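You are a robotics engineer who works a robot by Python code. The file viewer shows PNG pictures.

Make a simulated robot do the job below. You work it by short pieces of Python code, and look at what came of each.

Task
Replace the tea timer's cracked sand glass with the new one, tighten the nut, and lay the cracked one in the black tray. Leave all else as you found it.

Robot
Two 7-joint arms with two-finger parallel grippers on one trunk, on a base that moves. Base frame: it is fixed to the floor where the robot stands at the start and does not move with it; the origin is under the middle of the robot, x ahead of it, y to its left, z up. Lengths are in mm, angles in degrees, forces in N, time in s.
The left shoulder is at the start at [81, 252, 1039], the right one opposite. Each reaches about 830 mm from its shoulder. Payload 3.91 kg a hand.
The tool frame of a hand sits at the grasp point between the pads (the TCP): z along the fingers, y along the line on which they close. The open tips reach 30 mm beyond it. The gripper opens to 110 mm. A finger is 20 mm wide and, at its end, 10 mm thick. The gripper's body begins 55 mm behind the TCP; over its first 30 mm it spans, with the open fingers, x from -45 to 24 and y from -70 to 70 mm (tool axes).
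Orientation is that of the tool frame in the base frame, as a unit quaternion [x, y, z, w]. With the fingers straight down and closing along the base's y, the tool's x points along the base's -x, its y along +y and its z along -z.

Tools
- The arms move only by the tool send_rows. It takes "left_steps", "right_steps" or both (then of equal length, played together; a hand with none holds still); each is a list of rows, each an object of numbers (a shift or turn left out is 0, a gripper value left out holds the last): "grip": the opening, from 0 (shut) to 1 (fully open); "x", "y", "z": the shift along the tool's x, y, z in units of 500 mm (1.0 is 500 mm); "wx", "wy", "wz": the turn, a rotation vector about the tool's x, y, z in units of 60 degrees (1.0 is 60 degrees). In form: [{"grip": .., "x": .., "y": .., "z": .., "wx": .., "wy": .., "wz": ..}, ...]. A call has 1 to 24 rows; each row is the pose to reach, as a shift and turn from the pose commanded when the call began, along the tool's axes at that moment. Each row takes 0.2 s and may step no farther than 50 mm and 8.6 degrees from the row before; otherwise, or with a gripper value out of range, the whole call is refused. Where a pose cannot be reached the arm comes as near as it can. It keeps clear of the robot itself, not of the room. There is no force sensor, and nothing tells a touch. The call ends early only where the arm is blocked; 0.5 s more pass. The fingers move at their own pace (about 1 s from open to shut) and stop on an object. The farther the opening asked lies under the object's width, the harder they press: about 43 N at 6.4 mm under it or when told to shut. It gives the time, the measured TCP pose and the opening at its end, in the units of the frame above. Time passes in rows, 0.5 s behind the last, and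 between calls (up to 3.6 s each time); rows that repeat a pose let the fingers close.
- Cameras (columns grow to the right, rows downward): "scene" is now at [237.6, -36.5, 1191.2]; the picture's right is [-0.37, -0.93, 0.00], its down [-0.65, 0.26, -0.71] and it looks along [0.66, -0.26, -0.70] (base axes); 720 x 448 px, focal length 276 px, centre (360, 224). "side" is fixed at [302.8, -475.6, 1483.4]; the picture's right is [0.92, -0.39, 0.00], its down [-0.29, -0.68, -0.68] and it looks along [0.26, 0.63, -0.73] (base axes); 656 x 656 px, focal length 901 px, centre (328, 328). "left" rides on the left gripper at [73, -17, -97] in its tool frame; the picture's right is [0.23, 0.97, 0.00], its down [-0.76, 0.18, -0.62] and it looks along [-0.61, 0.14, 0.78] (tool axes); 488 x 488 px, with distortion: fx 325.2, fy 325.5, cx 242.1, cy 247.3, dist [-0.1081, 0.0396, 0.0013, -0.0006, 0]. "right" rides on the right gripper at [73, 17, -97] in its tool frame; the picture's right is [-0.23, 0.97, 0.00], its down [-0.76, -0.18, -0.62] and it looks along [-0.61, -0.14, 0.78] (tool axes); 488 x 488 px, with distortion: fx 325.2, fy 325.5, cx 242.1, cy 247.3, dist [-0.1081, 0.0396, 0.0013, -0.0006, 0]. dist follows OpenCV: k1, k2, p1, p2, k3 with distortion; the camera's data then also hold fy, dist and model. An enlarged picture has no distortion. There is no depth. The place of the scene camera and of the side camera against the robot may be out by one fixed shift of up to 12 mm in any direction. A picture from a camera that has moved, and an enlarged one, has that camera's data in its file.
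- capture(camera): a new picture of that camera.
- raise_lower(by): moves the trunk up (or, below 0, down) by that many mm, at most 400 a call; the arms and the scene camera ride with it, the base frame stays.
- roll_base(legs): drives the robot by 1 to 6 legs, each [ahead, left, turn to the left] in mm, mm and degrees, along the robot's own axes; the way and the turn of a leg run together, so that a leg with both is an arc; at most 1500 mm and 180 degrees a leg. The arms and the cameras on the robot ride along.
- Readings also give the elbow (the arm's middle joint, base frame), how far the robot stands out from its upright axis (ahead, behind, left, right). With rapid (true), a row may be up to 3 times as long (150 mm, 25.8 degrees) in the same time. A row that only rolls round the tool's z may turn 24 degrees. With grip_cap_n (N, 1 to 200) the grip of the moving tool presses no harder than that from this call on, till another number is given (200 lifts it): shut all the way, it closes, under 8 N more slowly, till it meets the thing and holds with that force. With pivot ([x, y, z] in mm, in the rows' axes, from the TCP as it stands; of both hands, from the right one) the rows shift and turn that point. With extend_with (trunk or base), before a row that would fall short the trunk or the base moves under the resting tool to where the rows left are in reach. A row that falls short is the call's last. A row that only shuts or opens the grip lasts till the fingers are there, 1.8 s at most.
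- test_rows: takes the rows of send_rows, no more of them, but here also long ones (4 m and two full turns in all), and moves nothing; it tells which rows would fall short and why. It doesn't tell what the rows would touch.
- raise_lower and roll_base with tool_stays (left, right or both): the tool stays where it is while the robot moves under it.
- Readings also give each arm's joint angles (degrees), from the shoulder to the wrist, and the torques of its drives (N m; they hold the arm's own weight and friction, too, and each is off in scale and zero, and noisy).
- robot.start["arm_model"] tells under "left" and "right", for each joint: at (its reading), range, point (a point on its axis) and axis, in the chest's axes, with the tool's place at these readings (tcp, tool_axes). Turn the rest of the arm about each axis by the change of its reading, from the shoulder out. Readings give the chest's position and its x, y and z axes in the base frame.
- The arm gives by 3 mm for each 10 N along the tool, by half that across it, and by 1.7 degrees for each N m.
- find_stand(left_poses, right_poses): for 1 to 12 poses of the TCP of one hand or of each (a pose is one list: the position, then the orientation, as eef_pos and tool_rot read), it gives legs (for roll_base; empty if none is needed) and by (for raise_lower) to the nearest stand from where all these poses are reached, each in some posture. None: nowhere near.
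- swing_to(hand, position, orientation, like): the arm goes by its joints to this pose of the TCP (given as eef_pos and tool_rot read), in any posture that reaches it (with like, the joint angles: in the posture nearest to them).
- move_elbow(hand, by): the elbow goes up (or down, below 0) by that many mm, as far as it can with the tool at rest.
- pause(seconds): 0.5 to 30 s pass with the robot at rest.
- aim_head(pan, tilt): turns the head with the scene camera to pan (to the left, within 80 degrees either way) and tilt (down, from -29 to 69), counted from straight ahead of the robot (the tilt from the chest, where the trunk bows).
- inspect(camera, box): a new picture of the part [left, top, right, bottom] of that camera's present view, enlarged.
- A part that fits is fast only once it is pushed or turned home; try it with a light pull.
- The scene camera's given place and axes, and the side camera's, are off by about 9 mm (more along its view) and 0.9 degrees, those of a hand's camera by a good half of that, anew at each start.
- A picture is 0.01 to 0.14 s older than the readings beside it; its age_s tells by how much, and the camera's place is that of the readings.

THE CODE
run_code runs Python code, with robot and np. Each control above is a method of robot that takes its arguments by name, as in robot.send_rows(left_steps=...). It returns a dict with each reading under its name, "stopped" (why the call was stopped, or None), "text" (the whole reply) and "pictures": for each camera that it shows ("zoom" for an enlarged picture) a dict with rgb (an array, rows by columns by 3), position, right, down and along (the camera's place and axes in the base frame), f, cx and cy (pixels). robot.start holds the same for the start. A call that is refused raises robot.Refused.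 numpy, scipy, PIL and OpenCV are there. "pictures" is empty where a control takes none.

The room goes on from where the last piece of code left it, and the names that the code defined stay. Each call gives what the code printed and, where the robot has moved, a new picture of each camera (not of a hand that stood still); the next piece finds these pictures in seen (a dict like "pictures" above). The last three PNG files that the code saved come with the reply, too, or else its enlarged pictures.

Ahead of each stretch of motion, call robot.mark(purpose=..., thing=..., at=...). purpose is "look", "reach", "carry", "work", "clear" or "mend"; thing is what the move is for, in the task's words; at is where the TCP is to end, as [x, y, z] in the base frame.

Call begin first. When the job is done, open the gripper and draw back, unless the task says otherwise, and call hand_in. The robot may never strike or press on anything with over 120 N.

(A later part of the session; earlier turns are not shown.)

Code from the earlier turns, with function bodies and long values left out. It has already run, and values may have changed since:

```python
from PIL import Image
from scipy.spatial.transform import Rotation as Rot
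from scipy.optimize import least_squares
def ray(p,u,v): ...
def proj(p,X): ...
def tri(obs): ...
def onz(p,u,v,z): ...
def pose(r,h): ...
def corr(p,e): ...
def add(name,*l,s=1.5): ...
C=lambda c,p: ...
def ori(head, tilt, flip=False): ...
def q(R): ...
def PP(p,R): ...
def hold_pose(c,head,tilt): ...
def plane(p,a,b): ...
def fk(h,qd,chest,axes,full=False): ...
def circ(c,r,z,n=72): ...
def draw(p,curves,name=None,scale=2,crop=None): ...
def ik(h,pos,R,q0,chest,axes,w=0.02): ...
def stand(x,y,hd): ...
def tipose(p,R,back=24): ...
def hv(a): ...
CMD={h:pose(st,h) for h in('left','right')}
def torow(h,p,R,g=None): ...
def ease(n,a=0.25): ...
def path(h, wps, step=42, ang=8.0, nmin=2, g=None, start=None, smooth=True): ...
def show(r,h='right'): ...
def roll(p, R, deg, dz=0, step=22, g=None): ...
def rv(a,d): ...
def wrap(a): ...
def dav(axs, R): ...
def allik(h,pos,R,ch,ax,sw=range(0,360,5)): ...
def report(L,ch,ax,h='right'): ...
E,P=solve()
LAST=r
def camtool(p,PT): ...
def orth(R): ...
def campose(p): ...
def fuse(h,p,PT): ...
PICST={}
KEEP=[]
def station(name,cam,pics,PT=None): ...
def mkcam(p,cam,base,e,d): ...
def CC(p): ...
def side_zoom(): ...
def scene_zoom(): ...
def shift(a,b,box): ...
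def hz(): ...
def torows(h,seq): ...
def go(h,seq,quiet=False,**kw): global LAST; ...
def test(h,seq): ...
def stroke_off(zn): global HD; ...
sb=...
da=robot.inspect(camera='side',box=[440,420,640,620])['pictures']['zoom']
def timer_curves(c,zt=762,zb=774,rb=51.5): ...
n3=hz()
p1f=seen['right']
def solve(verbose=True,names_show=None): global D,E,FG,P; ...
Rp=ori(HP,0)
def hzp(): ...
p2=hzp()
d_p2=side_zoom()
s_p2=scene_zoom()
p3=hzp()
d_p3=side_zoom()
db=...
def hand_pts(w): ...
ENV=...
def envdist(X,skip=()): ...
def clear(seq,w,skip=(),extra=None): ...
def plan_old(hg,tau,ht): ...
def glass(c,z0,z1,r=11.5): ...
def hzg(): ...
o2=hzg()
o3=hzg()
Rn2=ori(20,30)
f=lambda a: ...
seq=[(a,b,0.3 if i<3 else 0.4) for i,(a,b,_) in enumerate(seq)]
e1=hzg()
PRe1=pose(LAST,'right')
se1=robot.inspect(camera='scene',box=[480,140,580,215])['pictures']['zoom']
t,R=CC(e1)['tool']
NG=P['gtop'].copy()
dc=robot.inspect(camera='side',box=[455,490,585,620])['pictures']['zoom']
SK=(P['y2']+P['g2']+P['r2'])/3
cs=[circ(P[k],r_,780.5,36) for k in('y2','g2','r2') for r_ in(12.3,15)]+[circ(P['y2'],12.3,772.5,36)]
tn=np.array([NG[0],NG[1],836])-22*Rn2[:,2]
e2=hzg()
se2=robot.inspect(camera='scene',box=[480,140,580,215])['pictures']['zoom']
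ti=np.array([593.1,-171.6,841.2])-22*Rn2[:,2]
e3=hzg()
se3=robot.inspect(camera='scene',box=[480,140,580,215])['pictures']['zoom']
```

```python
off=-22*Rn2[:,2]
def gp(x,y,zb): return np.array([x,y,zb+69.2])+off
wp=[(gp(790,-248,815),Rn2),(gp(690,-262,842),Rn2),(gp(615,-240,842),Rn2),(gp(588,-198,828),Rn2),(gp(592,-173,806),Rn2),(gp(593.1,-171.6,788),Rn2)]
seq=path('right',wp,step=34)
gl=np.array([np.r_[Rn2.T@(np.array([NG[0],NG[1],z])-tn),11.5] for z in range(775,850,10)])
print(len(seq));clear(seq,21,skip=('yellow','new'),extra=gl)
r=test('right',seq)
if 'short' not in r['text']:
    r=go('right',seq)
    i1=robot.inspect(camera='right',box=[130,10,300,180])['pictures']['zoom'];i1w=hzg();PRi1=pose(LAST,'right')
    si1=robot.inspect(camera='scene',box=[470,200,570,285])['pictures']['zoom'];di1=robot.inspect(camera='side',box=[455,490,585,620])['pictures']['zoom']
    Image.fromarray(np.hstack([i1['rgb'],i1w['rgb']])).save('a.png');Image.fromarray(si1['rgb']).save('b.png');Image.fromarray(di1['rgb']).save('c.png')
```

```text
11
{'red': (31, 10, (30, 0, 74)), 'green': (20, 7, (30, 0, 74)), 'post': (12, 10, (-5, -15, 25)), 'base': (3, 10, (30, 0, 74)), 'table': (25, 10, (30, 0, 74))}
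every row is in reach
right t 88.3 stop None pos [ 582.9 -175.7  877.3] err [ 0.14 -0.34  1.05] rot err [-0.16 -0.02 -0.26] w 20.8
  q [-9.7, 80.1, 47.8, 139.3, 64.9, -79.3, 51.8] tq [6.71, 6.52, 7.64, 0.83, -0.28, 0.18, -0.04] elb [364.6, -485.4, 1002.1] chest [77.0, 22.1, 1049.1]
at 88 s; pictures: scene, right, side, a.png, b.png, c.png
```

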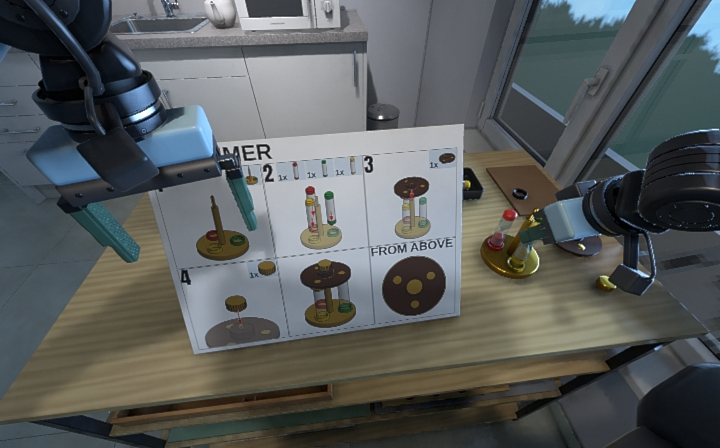

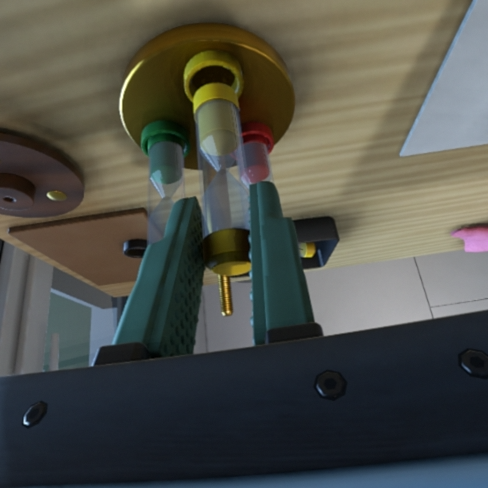

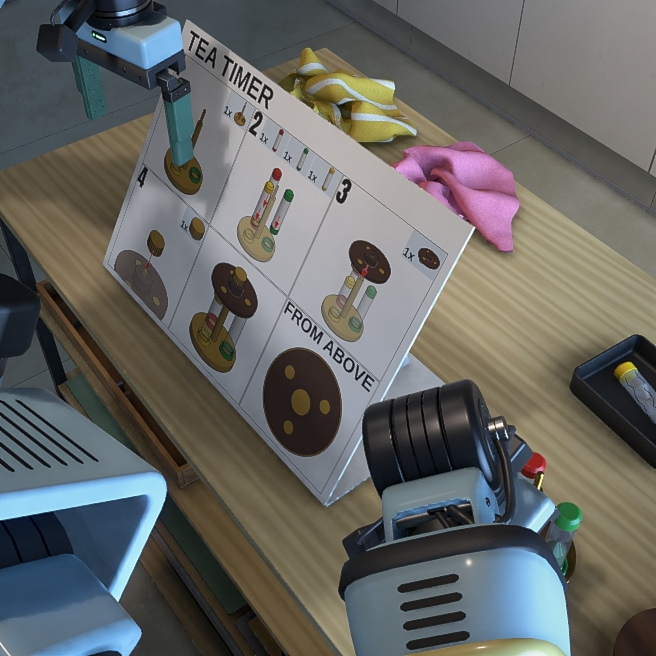

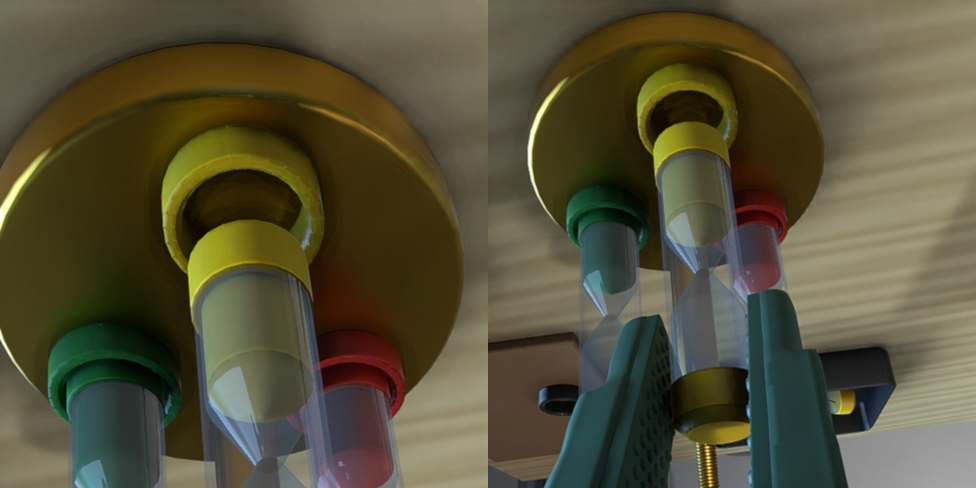

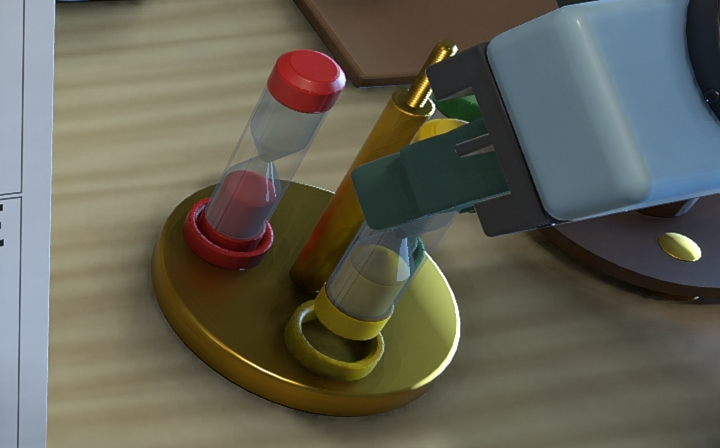

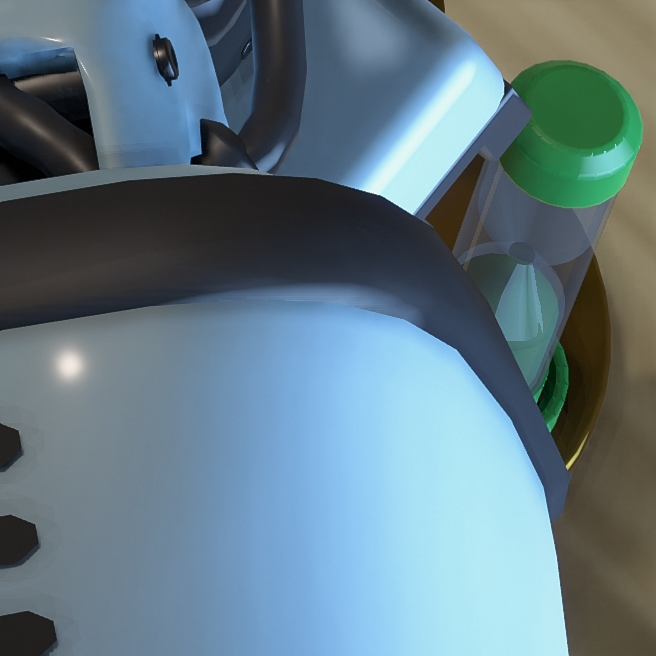

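```python
station('r9','right',[i1,i1w],PRi1);station('s9','scene',[si1]);D['s9']=D['s5'].copy()
ci,cs_=CC(i1),CC(si1)
def fitring(obs,r,c0,z=None):
    def f(x):
        c=np.r_[x[:2],z if z is not None else x[2]];o=[]
        for cam,pts in obs:
            uv=proj(cam,circ(c,r,c[2],720))
            for p_ in pts:o.append(np.min(np.linalg.norm(uv-p_,axis=1)))
        return o
    s=least_squares(f,np.array(c0,float)[:(2 if z is not None else 3)],diff_step=1e-4,x_scale=1);return s.x,np.round(s.fun,1)
sk=tri([(ci,243,225),(cs_,334,334)]);gk=tri([(ci,251,318),(cs_,355,294)]);print(sk,gk)
cs=[circ(sk[0],14.8,sk[0][2],36),circ(sk[0],11.8,sk[0][2],36),circ(gk[0],11,gk[0][2],36),circ(gk[0],11,gk[0][2]-8,36)]
draw(ci,cs,'a.png',scale=4,crop=(140,110,350,400));draw(cs_,cs,'b.png',scale=6,crop=(270,250,410,390));
```

```text
(array([ 594.37, -171.82,  778.13]), [0.2, 0.2]) (array([ 596.67, -171.73,  798.38]), [0.1, 0.1])
at 88 s; pictures: a.png, b.png
```

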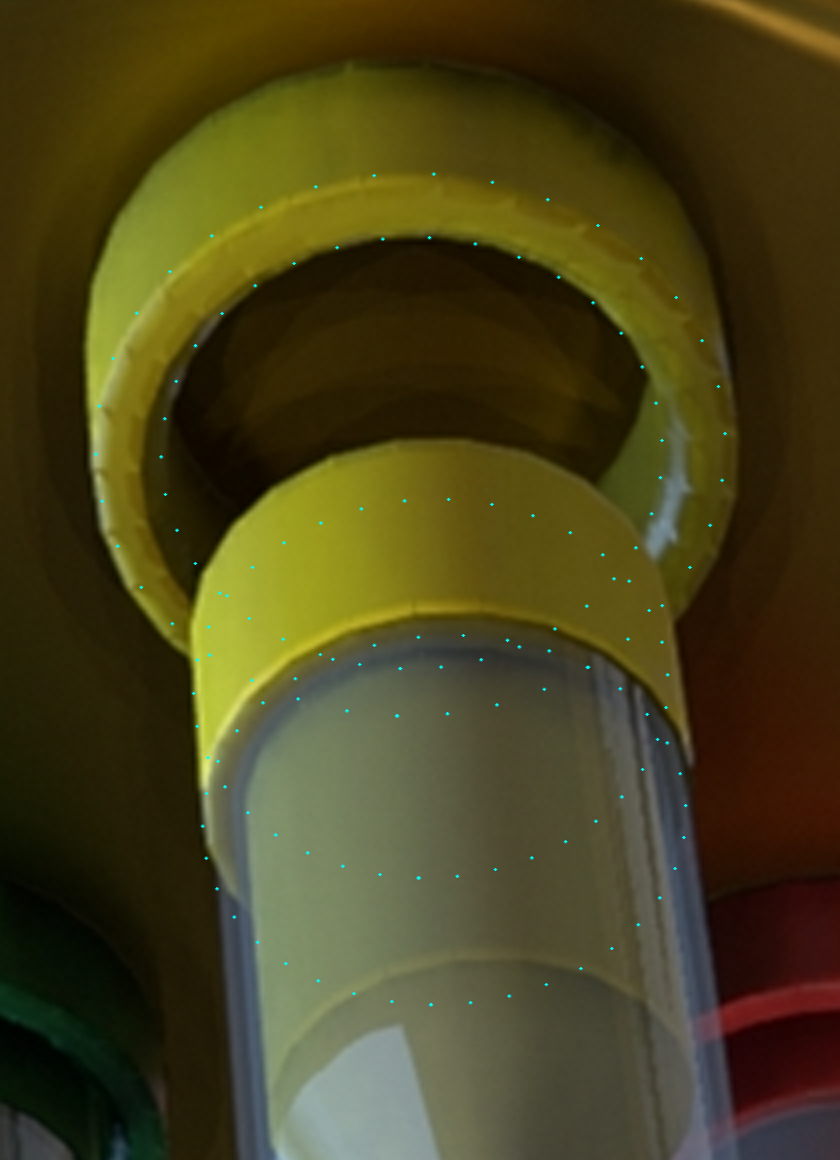

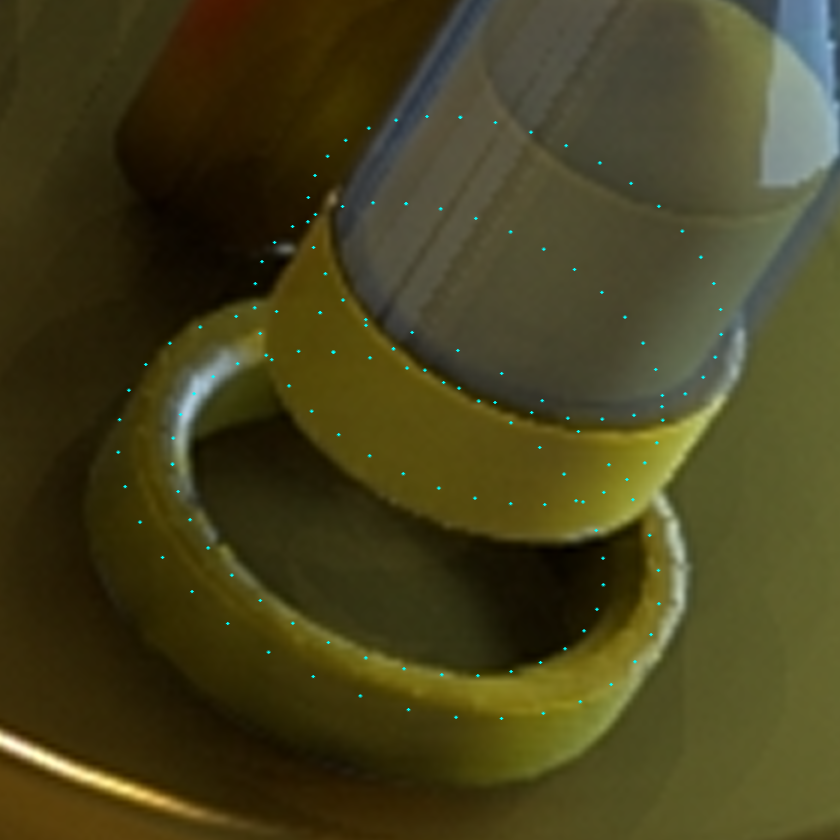

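```python
hp=lambda L:[(140+(a+.5)/4-.5,110+(b+.5)/4-.5) for a,b in L];sp=lambda L:[(270+(a+.5)/6-.5,250+(b+.5)/6-.5) for a,b in L]
def fitring(obs,r,c0):
    def f(x):
        o=[]
        for cam,pts in obs:
            for p_ in pts:
                X=onz(cam,p_[0],p_[1],x[2]);o.append(np.linalg.norm(X[:2]-x[:2])-r)
        return o
    s=least_squares(f,np.array(c0,float));return s.x,np.round(s.fun,1)
sk=fitring([(ci,hp([(95,470),(130,320),(400,175),(640,255),(735,470),(700,580),(150,610)])),(cs_,sp([(125,390),(200,322),(690,570),(640,675),(480,715),(300,660),(160,540)]))],15,sk[0])
gk=fitring([(ci,hp([(205,790),(260,700),(430,615),(620,675),(690,760)])),(cs_,sp([(333,200),(345,290),(470,400),(610,430),(720,395),(745,340)]))],11,gk[0])
print(sk,gk)
t,R=ci['tool'];print('glass in tool',R.T@(gk[0]-t),'expected',Rn2.T@(np.r_[NG[:2],778.5]-tn))
print('top',[onz(CC(i1w),226,431,z) for z in(876,878,880)])
```

```text
(array([ 593.43, -171.77,  779.86]), array([-0.1,  0.2,  0.1, -0.1, -0. ,  0. , -0.1,  0.5,  0.1,  0.7,  0.1,
       -0.1,  0. ,  0.2])) (array([ 594.57, -171.75,  799.8 ]), array([ 0. , -0.2,  0.3, -0.3,  0.1, -0.2,  0.1,  0.2, -0.2, -0. ,  0.1]))
glass in tool [27.62 -0.18 73.09] expected [28.75  0.   71.8 ]
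top [array([ 597.36, -172.63,  876.  ]), array([ 591.64, -173.42,  878.  ]), array([ 585.92, -174.2 ,  880.  ])]
at 88 s; pictures: none, as the robot has not moved
```

```python
CMD['right']=(t.copy(),CMD['right'][1])
p=t+np.array([-1.0,0,0])
robot.mark(purpose='carry',thing='new sand glass',at=[float(a) for a in p+[0,0,-16]])
seq=[(p+[0,0,z],Rn2,None) for z in(-3,-7,-11,-14.5,-17,-17)]
r=go('right',seq)
i2=robot.inspect(camera='right',box=[130,10,300,180])['pictures']['zoom'];i2w=hzg();si2=robot.inspect(camera='scene',box=[470,200,570,285])['pictures']['zoom']
Image.fromarray(np.hstack([i2['rgb'],i2w['rgb']])).save('a.png');Image.fromarray(si2['rgb']).save('b.png')
print('glass in hand',shift(i1w,i2w,(190,360,255,440)))
```

```text
right t 89.5 stop None pos [ 581.8 -175.7  862.3] err [ 0.24 -0.15  2.39] rot err [-0.04 -0.25 -0.11] w 20.8
  q [-10.9, 79.4, 45.5, 139.3, 61.9, -77.1, 52.1] tq [3.82, 5.83, 5.67, 0.86, -0.09, 0.13, 0.1] elb [364.9, -484.8, 995.4] chest [76.7, 22.1, 1049.2]
glass in hand (np.float32(0.4), np.float32(1.0), 0.97)
at 90 s; pictures: scene, right, side, a.png, b.png
```

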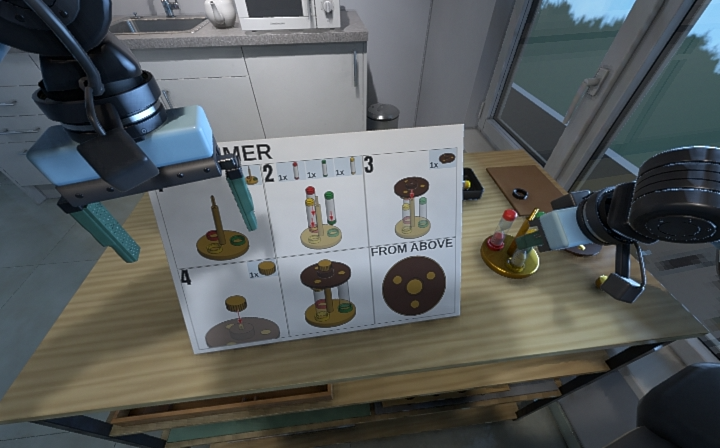

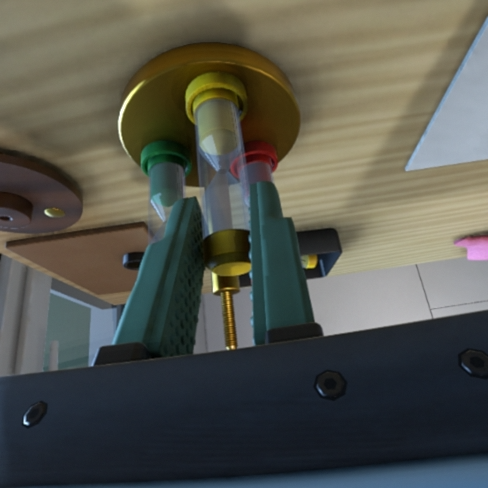

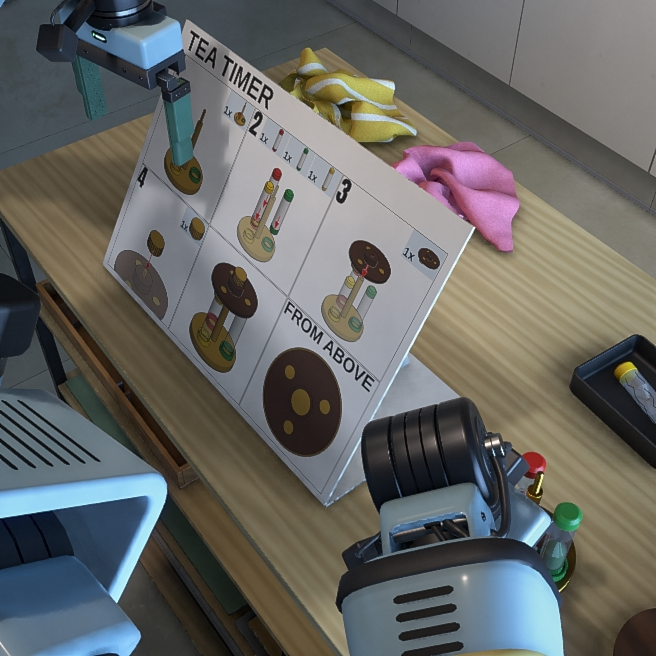

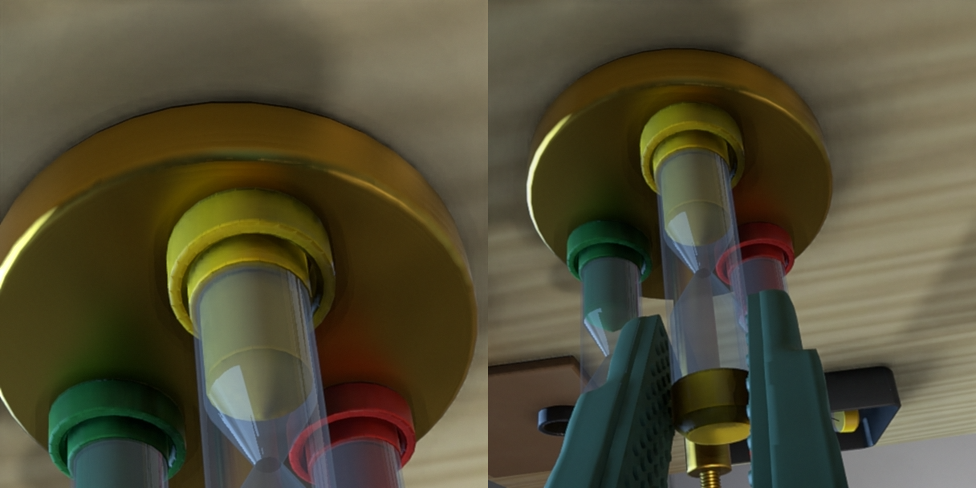

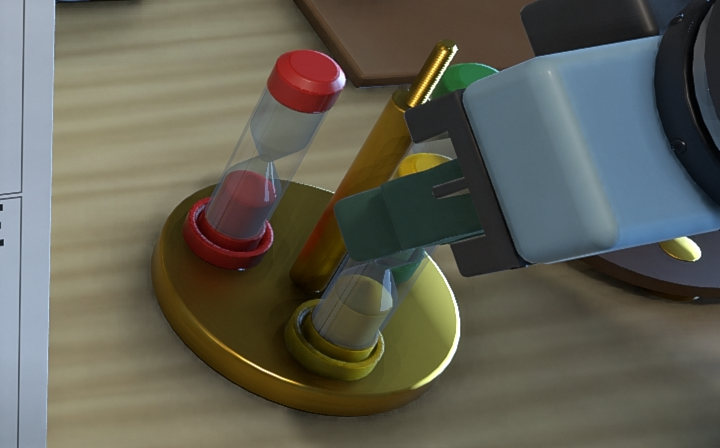

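```python
p=CMD['right'][0]+[0,0,1.5]
robot.mark(purpose='clear',thing='new sand glass',at=[float(a) for a in p+[-4,-2,45]])
r=go('right',[(p,Rn2,None),(p,Rn2,0.36)])
PLP=np.array([688,-315,805.0])
seq=path('right',[(p+[-4,-2,42],Rn2),(np.array([605,-225,925]),ori(42,20)),(np.array([670,-298,890]),ori(70,4)),(PLP+[0,0,45],Rp),(PLP+[0,0,22],Rp)],step=38)
seq=[(a,b,0.36 if i<3 else 0.42) for i,(a,b,_) in enumerate(seq)]
print(len(seq));clear(seq,40,skip=('new',));r=test('right',seq)
if 'short' not in r['text']:
    robot.mark(purpose='reach',thing='top plate',at=[float(a) for a in PLP])
    r=go('right',seq)
    q1=hzp();PRq1=pose(LAST,'right');dd=robot.inspect(camera='side',box=[440,420,640,620])['pictures']['zoom']
    Image.fromarray(q1['rgb']).save('a.png');Image.fromarray(np.hstack([db['rgb'],dd['rgb']])).save('b.png')
```

```text
right t 90.2 stop None pos [ 581.9 -175.7  862.1] err [ 0.34 -0.15  0.69] rot err [-0.12  0.21 -0.11] w 40.0
  q [-10.8, 79.7, 45.5, 139.1, 62.4, -77.2, 52.1] tq [6.24, 6.86, 7.6, 0.5, -0.25, 0.19, -0.03] elb [362.8, -485.4, 997.8] chest [76.9, 22.1, 1049.1]
12
{'red': (36, 0, (-5, 25, 25)), 'green': (18, 0, (-5, -25, 25)), 'post': (18, 0, (-5, -25, 25)), 'yellow': (8, 0, (-5, 25, 25)), 'plate': (11, 11, (-5, 25, 25)), 'table': (37, 11, (-5, 25, 25))}
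every row is in reach
right t 93.0 stop None pos [ 687.9 -316.2  828.5] err [-0.1 -1.2  1.5] rot err [-0.25 -0.06  0.02] w 46.1
  q [-13.9, 94.4, 40.8, 91.1, 92.7, -83.3, -47.1] tq [10.63, 8.41, 8.62, -0.45, 0.02, -0.12, -0.01] elb [417.4, -453.0, 1054.9] chest [76.9, 22.0, 1049.1]
at 93 s; pictures: scene, right, side, a.png, b.png
```

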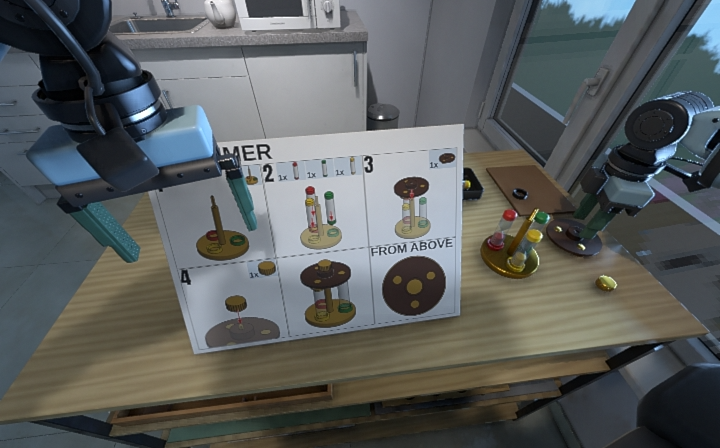

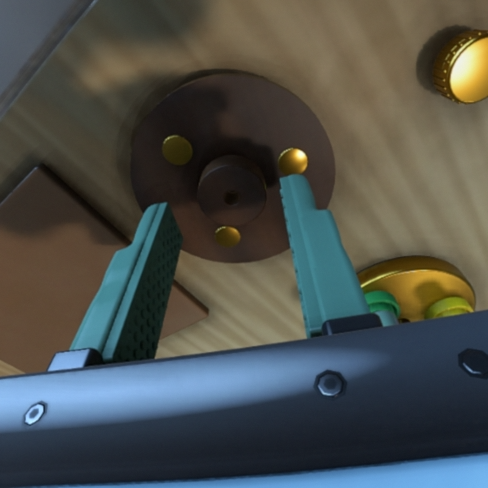

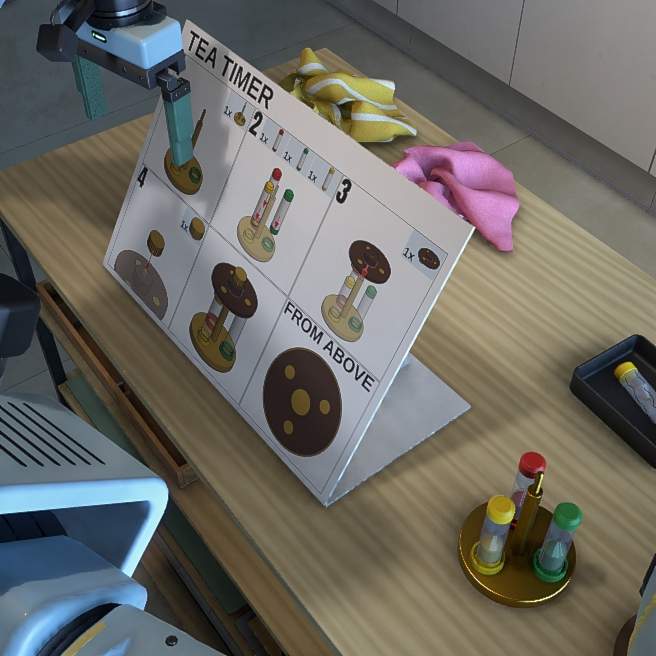

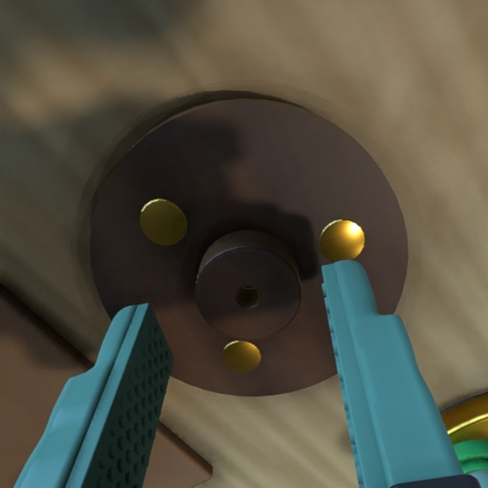

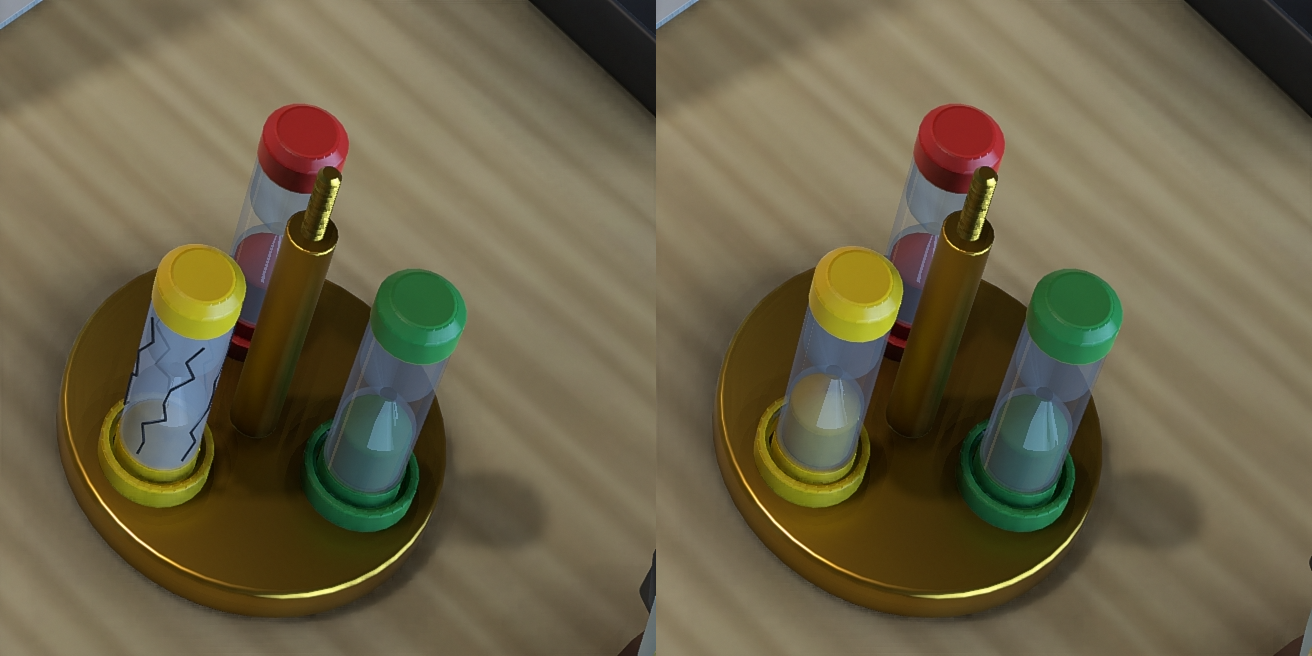

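```python
def toolcam(p): return mkcam(p,'right',(np.zeros(3),np.eye(3)),E['right'],np.zeros(6))
def plate_in_tool(p,pts):
    c=toolcam(p)
    def f(x):
        a=np.radians(x[3]+np.array([0,120,240]));X=np.stack([x[0]+31*np.cos(a),x[1]+31*np.sin(a),np.full(3,x[2])],1)
        return (proj(c,X)-np.array(pts)).ravel()
    s=least_squares(f,[0,0,40,80.]);return s.x,np.round(s.fun,1)
ref=plate_in_tool(p2,[(351.5,273),(236,396),(146,251.5)]);now=plate_in_tool(q1,[(343,240),(242,355.5),(163,221.5)]);print(ref,now)
station('r10','right',[q1],PRq1);t,R=CC(q1)['tool'];print(t)
```

```text
(array([-0.33,  0.41, 31.95, 79.85]), array([-0.2, -0. ,  0.1,  0.3,  0.1, -0.2])) (array([-1.27,  0.93, 54.8 , 79.4 ]), array([-0.2, -0.2, -0.1,  0.4,  0.3, -0.1]))
[ 688.21 -316.43  827.61]
at 93 s; pictures: none, as the robot has not moved
```

```python
CMD['right']=(t.copy(),CMD['right'][1])
pg=t+Rp@np.array([-0.95,0.5,22.8])
r=go('right',path('right',[(pg,Rp)],step=10,g=0.39)+[(pg,Rp,0.0)],grip_cap_n=200)
q2=hzp()
print('dots vs first grip',shift(p2,q2,(112,220,180,285)),shift(p2,q2,(210,380,262,418)),'hole',shift(p3,q2,(220,315,262,357)))
AX=np.array([624.3,-171.8]);pp=np.r_[AX,902.7]
seq=path('right',[(pg+[0,0,35],Rp),(np.array([684,-308,895]),Rp),(np.array([666,-270,948]),Rp),(pp+[7,-16,52],Rp),(pp+[0,0,42],Rp),(pp+[0,0,31],Rp)],step=30)
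r=test('right',seq)
if 'short' not in r['text']:
    robot.mark(purpose='carry',thing='top plate',at=[float(a) for a in pp])
    r=go('right',seq)
    q3=hzp();PRq3=pose(LAST,'right');sq3=scene_zoom();dq3=robot.inspect(camera='side',box=[440,420,640,620])['pictures']['zoom']
    Image.fromarray(np.hstack([p3['rgb'],q3['rgb']])).save('a.png');Image.fromarray(sq3['rgb']).save('b.png');Image.fromarray(dq3['rgb']).save('c.png')
```

```text
right t 94.6 stop None pos [ 687.7 -314.2  804.7] err [-0.19  1.21 -0.11] rot err [-0.25 -0.06  0.02] w 30.3
  q [-16.2, 95.1, 38.8, 90.8, 93.0, -79.1, -47.0] tq [10.08, 7.98, 8.42, -0.49, 0.03, -0.13, 0.05] elb [418.6, -452.2, 1055.4] chest [77.0, 22.1, 1049.1]
dots vs first grip (np.float32(0.2), np.float32(0.2), 0.96) (np.float32(0.5), np.float32(0.2), 0.93) hole (np.float32(-0.1), np.float32(-0.1), 0.95)
every row is in reach
right t 97.2 stop None pos [ 623.9 -169.9  932.9] err [-0.4  1.9 -0.8] rot err [-0.24  0.1   0.02] w 30.3
  q [-11.6, 105.5, 52.7, 109.1, 102.3, -92.7, -19.9] tq [12.36, 6.32, 8.4, -1.48, 0.01, -0.08, -0.06] elb [445.7, -419.2, 1099.7] chest [77.1, 22.9, 1049.9]
at 97 s; pictures: scene, right, side, a.png, b.png, c.png
```

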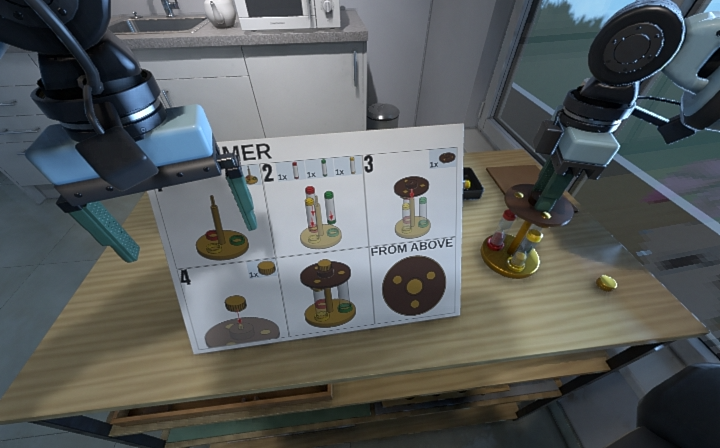

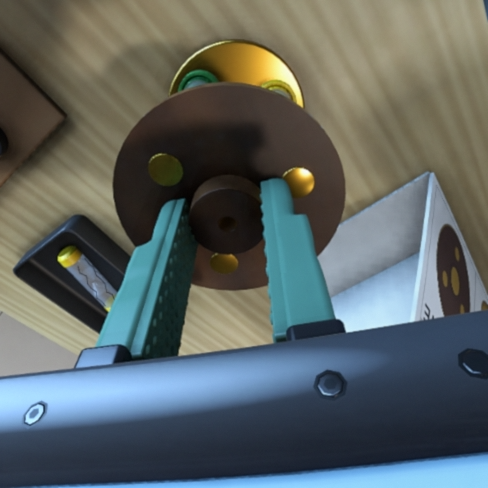

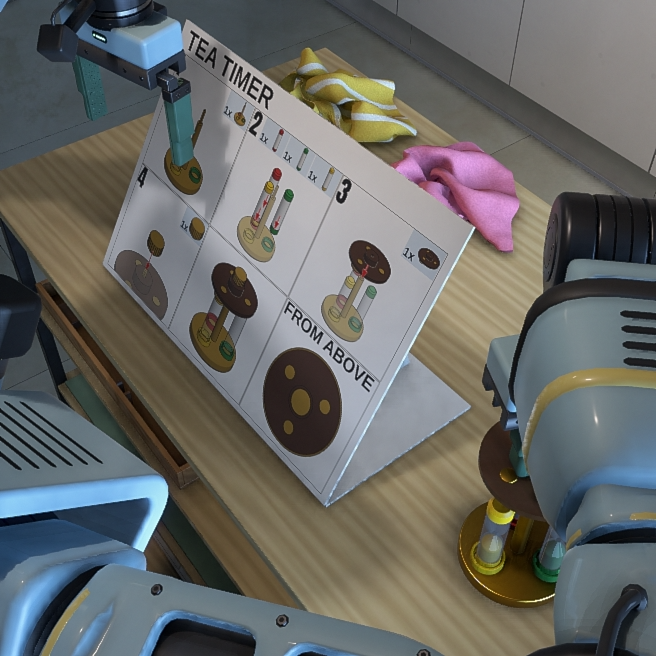

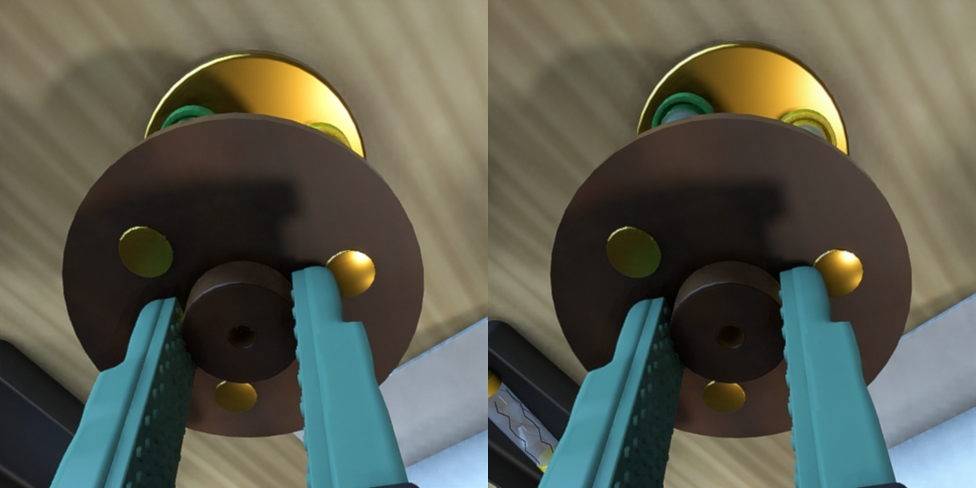

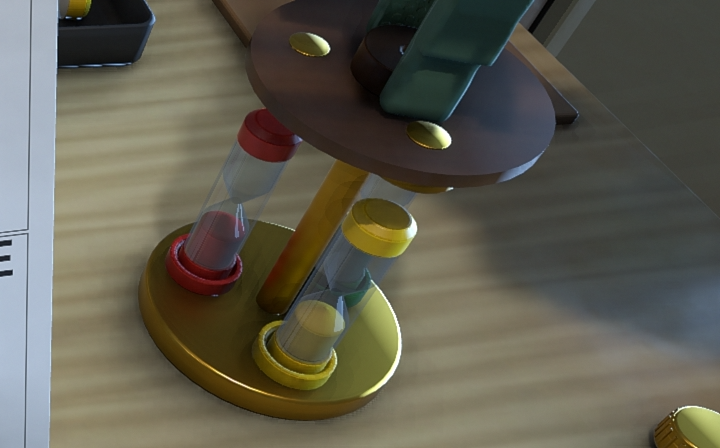

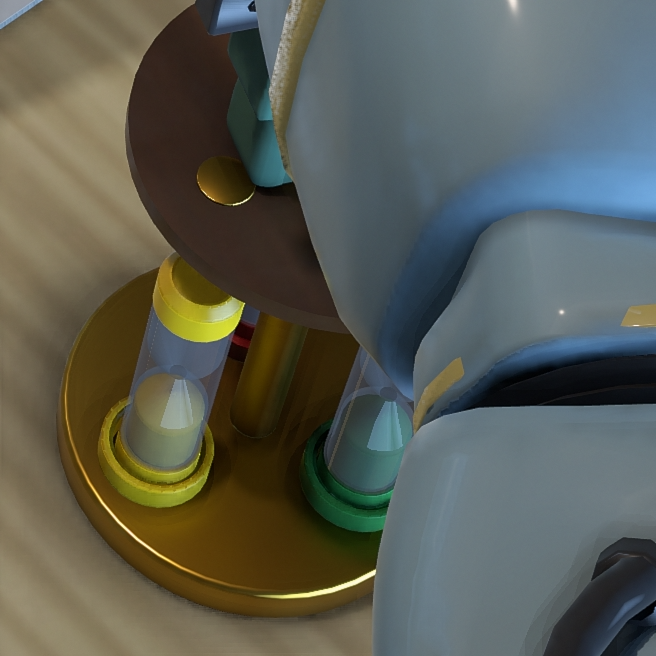

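```python
q3f=seen['right']
def rel_pose(ref,cur,boxes,zs_,camref):
    # tool pose of picture cur, from patches matched against ref (whose camera is known)
    X=[];uv=[]
    for b,z in zip(boxes,zs_):
        dx,dy,s=shift(ref,cur,b)
        if s<0.8:print('weak',b,s);continue
        c=np.array([(b[0]+b[2]-1)/2,(b[1]+b[3]-1)/2]);X.append(onz(camref,*c,z));uv.append(c+[dx,dy])
    t0,R0=camref['tool']
    def f(x):
        c=mkcam(cur,'right',(t0,R0),E['right'],x);return np.r_[(proj(c,np.array(X))-np.array(uv)).ravel()/0.25,x[3:]/0.15]
    s=least_squares(f,np.zeros(6));print('resid px',np.round(s.fun[:-3]*0.25,1));return s.x
bx=[(45,100,80,140),(60,205,95,235),(8,255,38,290),(410,160,450,200),(178,45,215,66),(258,42,297,78),(0,40,30,80),(440,225,480,270)]
zs_=[766,765,788,763,768,768,766,800]
x=rel_pose(p1f,q3f,bx,zs_,CC(p1f));print(x)
t1_,R1_=CC(p1f)['tool'];tnow=t1_+x[:3];Rnow=Rot.from_rotvec(np.radians(x[3:])).as_matrix()@R1_
hole=tnow+Rnow@np.array([ref[0][0],ref[0][1],38.6]);print('hole',hole,'stud',P['stud'],(P['y2']+P['g2']+P['r2'])/3)
station('s10','scene',[sq3]);station('s11','scene',[s_p2]);PICST[id(dq3)]='d0';KEEP.append(dq3)
sh=shift(s_p2,sq3,(160,230,340,400));print(sh)
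c11=CC(s_p2);a=tri([(CC(da),208.5,258.5),(c11,397,199.5)]);b=tri([(CC(dq3),227,181),(c11,428.5-sh[0],135-sh[1])]);print(a,b,b[0]-a[0])
```

```text
resid px [-0.5 -0.2 -0.2 -0.1 -0.2 -0.1 -0.  -0.2  0.4 -0.5 -0.  -0.1  0.4  0.9
 -0.   0.2]
[ 0.82  0.47  1.41  0.17 -0.15  0.11]
hole [ 624.81 -170.64  894.35] stud [ 623.99 -171.75  889.2 ] [ 624.29 -171.98  870.1 ]
(np.float32(-0.1), np.float32(-0.0), 0.91)
(array([ 594.38, -170.93,  869.37]), [0.8, 0.8]) (array([ 595.68, -168.72,  899.69]), [1.0, 1.0]) [ 1.29  2.21 30.32]
at 97 s; pictures: none, as the robot has not moved
```

```python
CMD['right']=(tnow.copy(),CMD['right'][1])
p=tnow+[-0.8,-1.5,0]
seq=[(p+[0,0,z],Rp,None) for z in(-1,-3.5,-7,-11,-15)]
r=go('right',seq)
q4=hzp();dq4=side_zoom()
print('base',shift(d_p3,dq4,(120,380,300,470)),'dot vs 14 mm lift',shift(d_p3,dq4,(245,50,320,125)),'hand cam base',shift(p3,q4,(180,45,330,100)),'plate in hand',shift(q3,q4,(112,220,180,285)))
Image.fromarray(np.hstack([p3['rgb'],q4['rgb']])).save('a.png')
```

```text
right t 98.6 stop None pos [ 623.6 -171.6  918.9] err [-0.81  0.96  0.95] rot err [-0.32  0.03  0.02] w 30.3
  q [-12.5, 104.7, 51.6, 109.9, 101.0, -90.9, -19.9] tq [11.63, 6.17, 8.35, -1.07, -0.07, 0.0, -0.01] elb [446.0, -420.7, 1101.4] chest [76.9, 23.1, 1049.9]
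base (np.float32(0.1), np.float32(0.3), 0.92) dot vs 14 mm lift (np.float32(4.9), np.float32(-11.3), 0.94) hand cam base (np.float32(1.5), np.float32(-1.0), 0.99) plate in hand (np.float32(0.0), np.float32(0.0), 0.99)
at 99 s; pictures: scene, right, side, a.png
```

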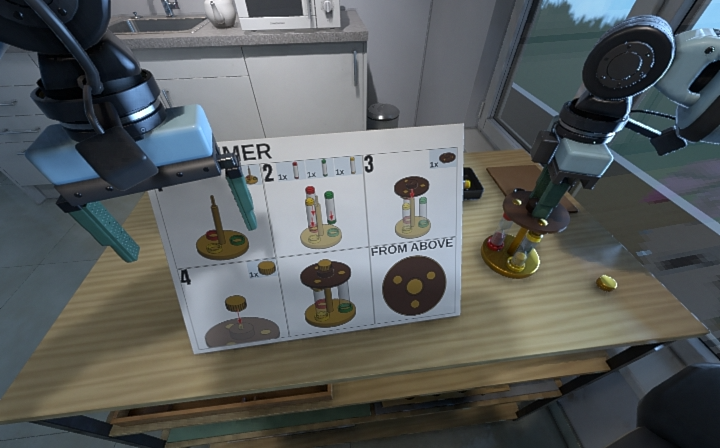

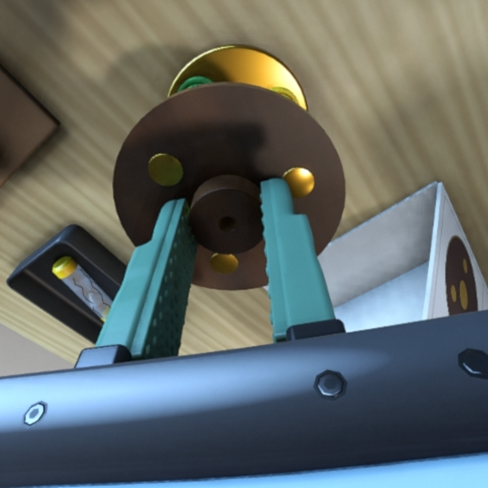

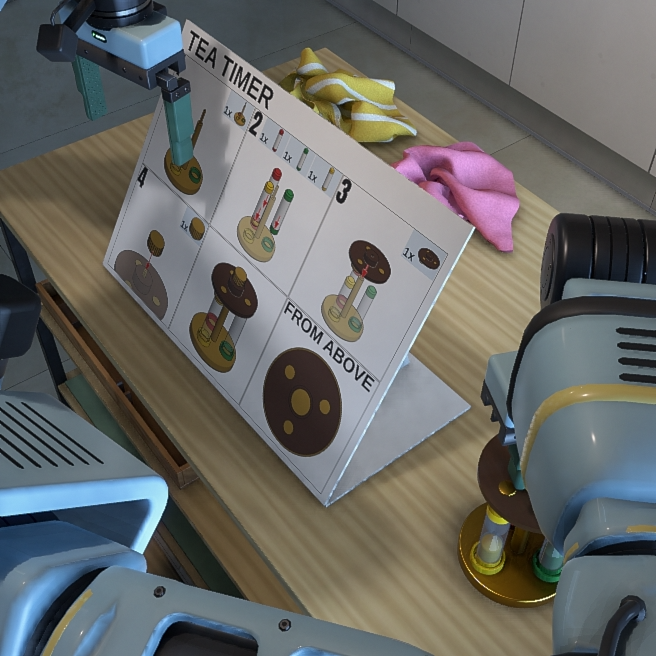

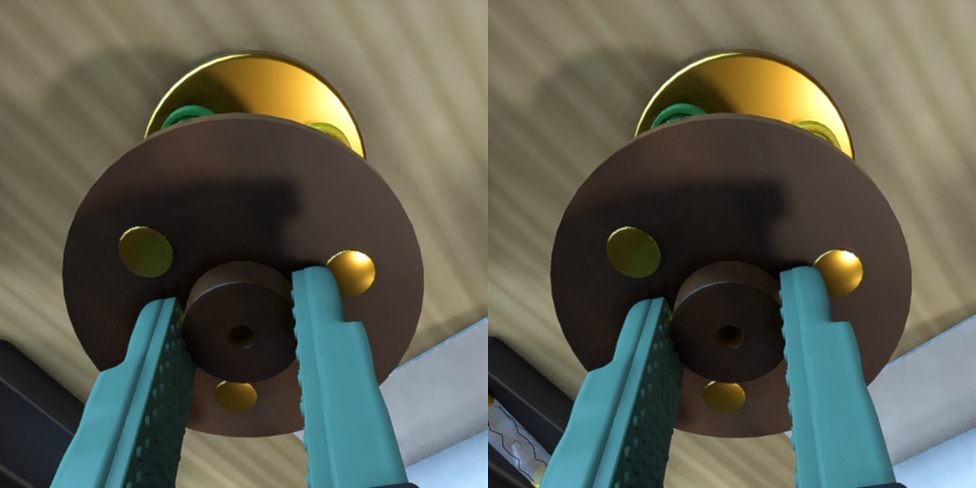

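```python
p=CMD['right'][0]
seq=[(p+[0,0,z],Rp,None) for z in(-4,-8,-12,-15,-17.5,-19.5,-19.5)]
r=go('right',seq)
q5=hzp();dq5=side_zoom();sq5=scene_zoom()
print('base',shift(d_p2,dq5,(120,380,300,470)),'dot vs seated',shift(d_p2,dq5,(232,88,305,162)),'stud',shift(p2,q5,(220,315,262,370)),'plate in hand',shift(q3,q5,(112,220,180,285)))
Image.fromarray(np.hstack([p2['rgb'],q5['rgb']])).save('a.png');Image.fromarray(np.hstack([s_p2['rgb'],sq5['rgb']])).save('b.png')
```

```text
right t 100.0 stop None pos [ 623.6 -173.7  903.3] err [-0.81 -1.14  4.85] rot err [-0.32  0.03 -0.07] w 30.1
  q [-13.8, 104.4, 50.4, 110.3, 99.7, -88.8, -19.9] tq [8.32, 6.08, 6.01, -1.14, -0.3, 0.67, -0.08] elb [446.3, -422.9, 1096.9] chest [76.2, 21.7, 1048.6]
base (np.float32(0.1), np.float32(0.3), 0.92) dot vs seated (np.float32(7.0), np.float32(3.1), 0.97) stud (np.float32(4.0), np.float32(0.2), 0.99) plate in hand (np.float32(-1.0), np.float32(1.8), 0.97)
at 100 s; pictures: scene, right, side, a.png, b.png
```

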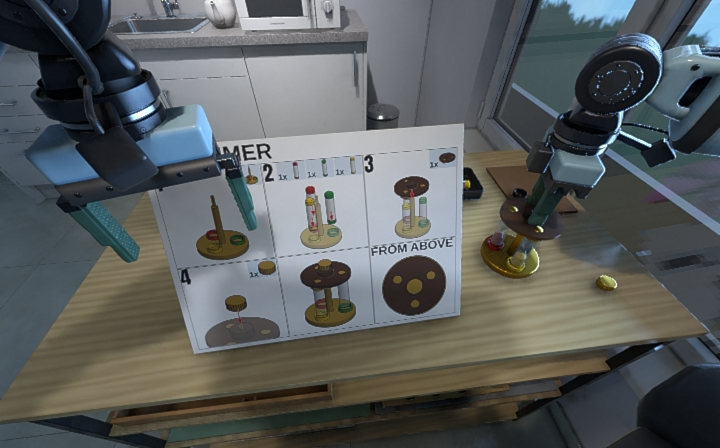

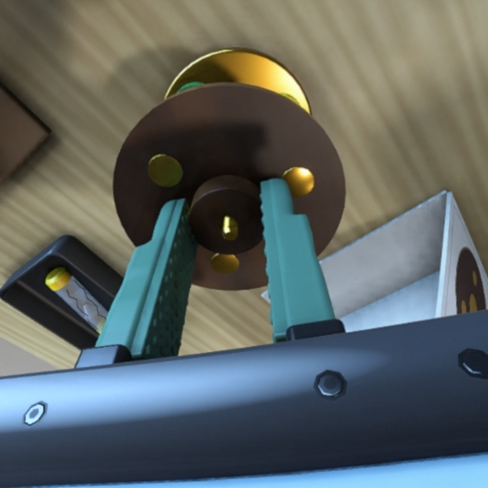

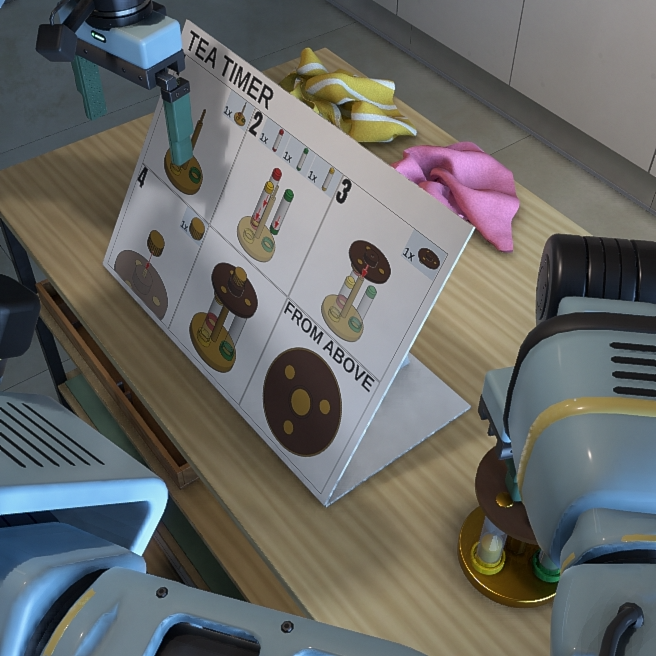

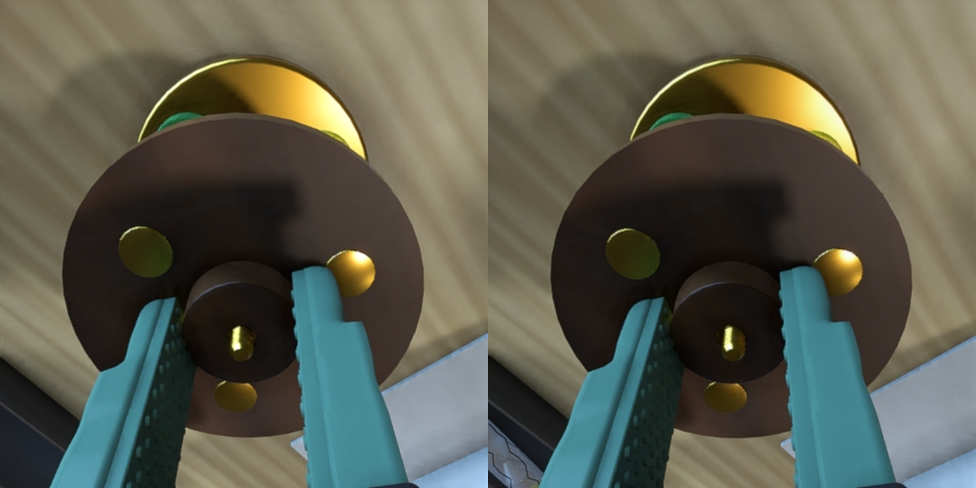

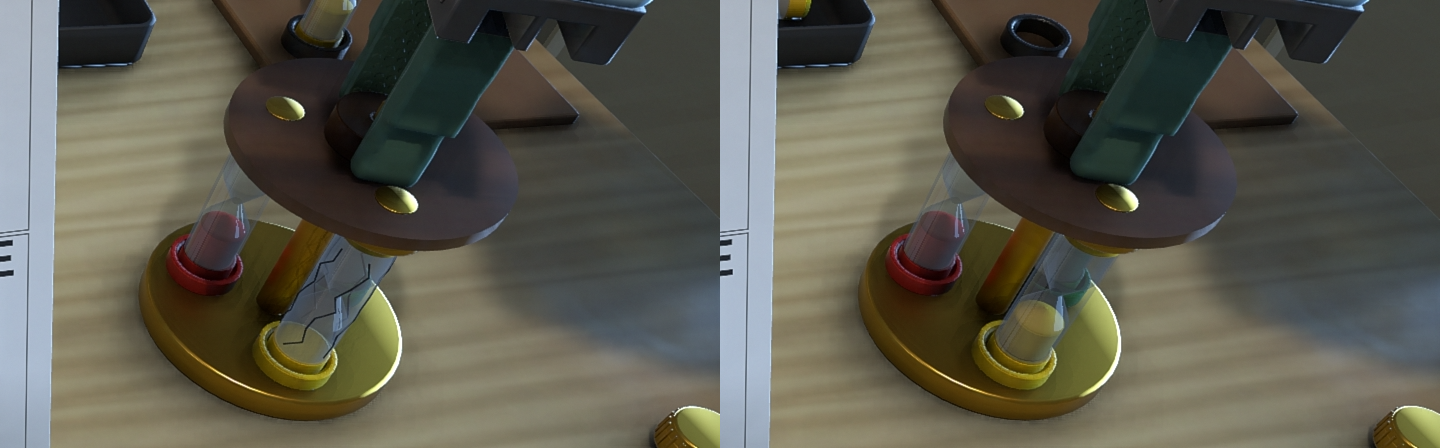

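```python
p=CMD['right'][0]+np.array([-0.9,0.3,3.6])
robot.mark(purpose='clear',thing='top plate',at=[float(a) for a in p+[0,0,35]])
r=go('right',[(p,Rp,None),(p,Rp,None),(p,Rp,0.42)])
q6=hzp();PRq6=pose(LAST,'right')
NUTP=np.array([575.5,-325.3,793.0]);Rnn=ori(150,0)
seq=path('right',[(p+[0,0,32],Rp),(np.array([608,-225,945]),ori(98,0)),(NUTP+[4,16,115],ori(128,0)),(NUTP+[0,0,55],ori(145,0)),(NUTP+[0,0,25],Rnn)],step=40)
ENV['plate']=(624.3,-171.8,50,884);print(len(seq));clear(seq,46,skip=('new',));r=test('right',seq)
if 'short' not in r['text']:
    robot.mark(purpose='reach',thing='nut',at=[float(a) for a in NUTP])
    r=go('right',seq)
    n4=hz();PRn4=pose(LAST,'right');de=robot.inspect(camera='side',box=[440,420,640,620])['pictures']['zoom'];sn4=robot.inspect(camera='scene',box=[470,185,590,280])['pictures']['zoom']
    Image.fromarray(np.hstack([n3['rgb'],n4['rgb']])).save('a.png');Image.fromarray(np.hstack([da['rgb'],de['rgb']])).save('b.png');Image.fromarray(np.hstack([sb['rgb'],sn4['rgb']])).save('c.png')
```

```text
right t 100.9 stop None pos [ 623.2 -171.   902.5] err [-0.31  1.26  0.45] rot err [-0.32  0.03 -0.07] w 46.3
  q [-13.7, 104.6, 50.3, 110.5, 99.8, -88.7, -19.6] tq [11.61, 6.55, 8.36, -0.97, -0.01, -0.06, -0.04] elb [445.3, -420.9, 1095.9] chest [75.9, 23.9, 1049.8]
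12
{'red': (30, 0, (-5, -28, 25)), 'green': (26, 0, (5, -28, 25)), 'post': (16, 0, (-5, -28, 25)), 'yellow': (25, 0, (-5, 28, 25)), 'nut': (18, 11, (5, 28, 25)), 'plate': (3, 0, (-5, 28, 25)), 'table': (28, 11, (-5, 28, 25))}
every row is in reach
right t 103.8 stop None pos [ 576.6 -326.   819.6] err [ 1.1 -0.7  1.6] rot err [ 0.03  0.11 -0.02] w 46.3
  q [-10.3, 69.4, 50.8, 116.5, 79.0, -100.9, -110.9] tq [4.49, 8.23, 7.96, 1.67, -0.07, 0.02, 0.06] elb [322.3, -494.5, 957.7] chest [77.0, 22.1, 1050.4]
at 104 s; pictures: scene, right, side, a.png, b.png, c.png
```

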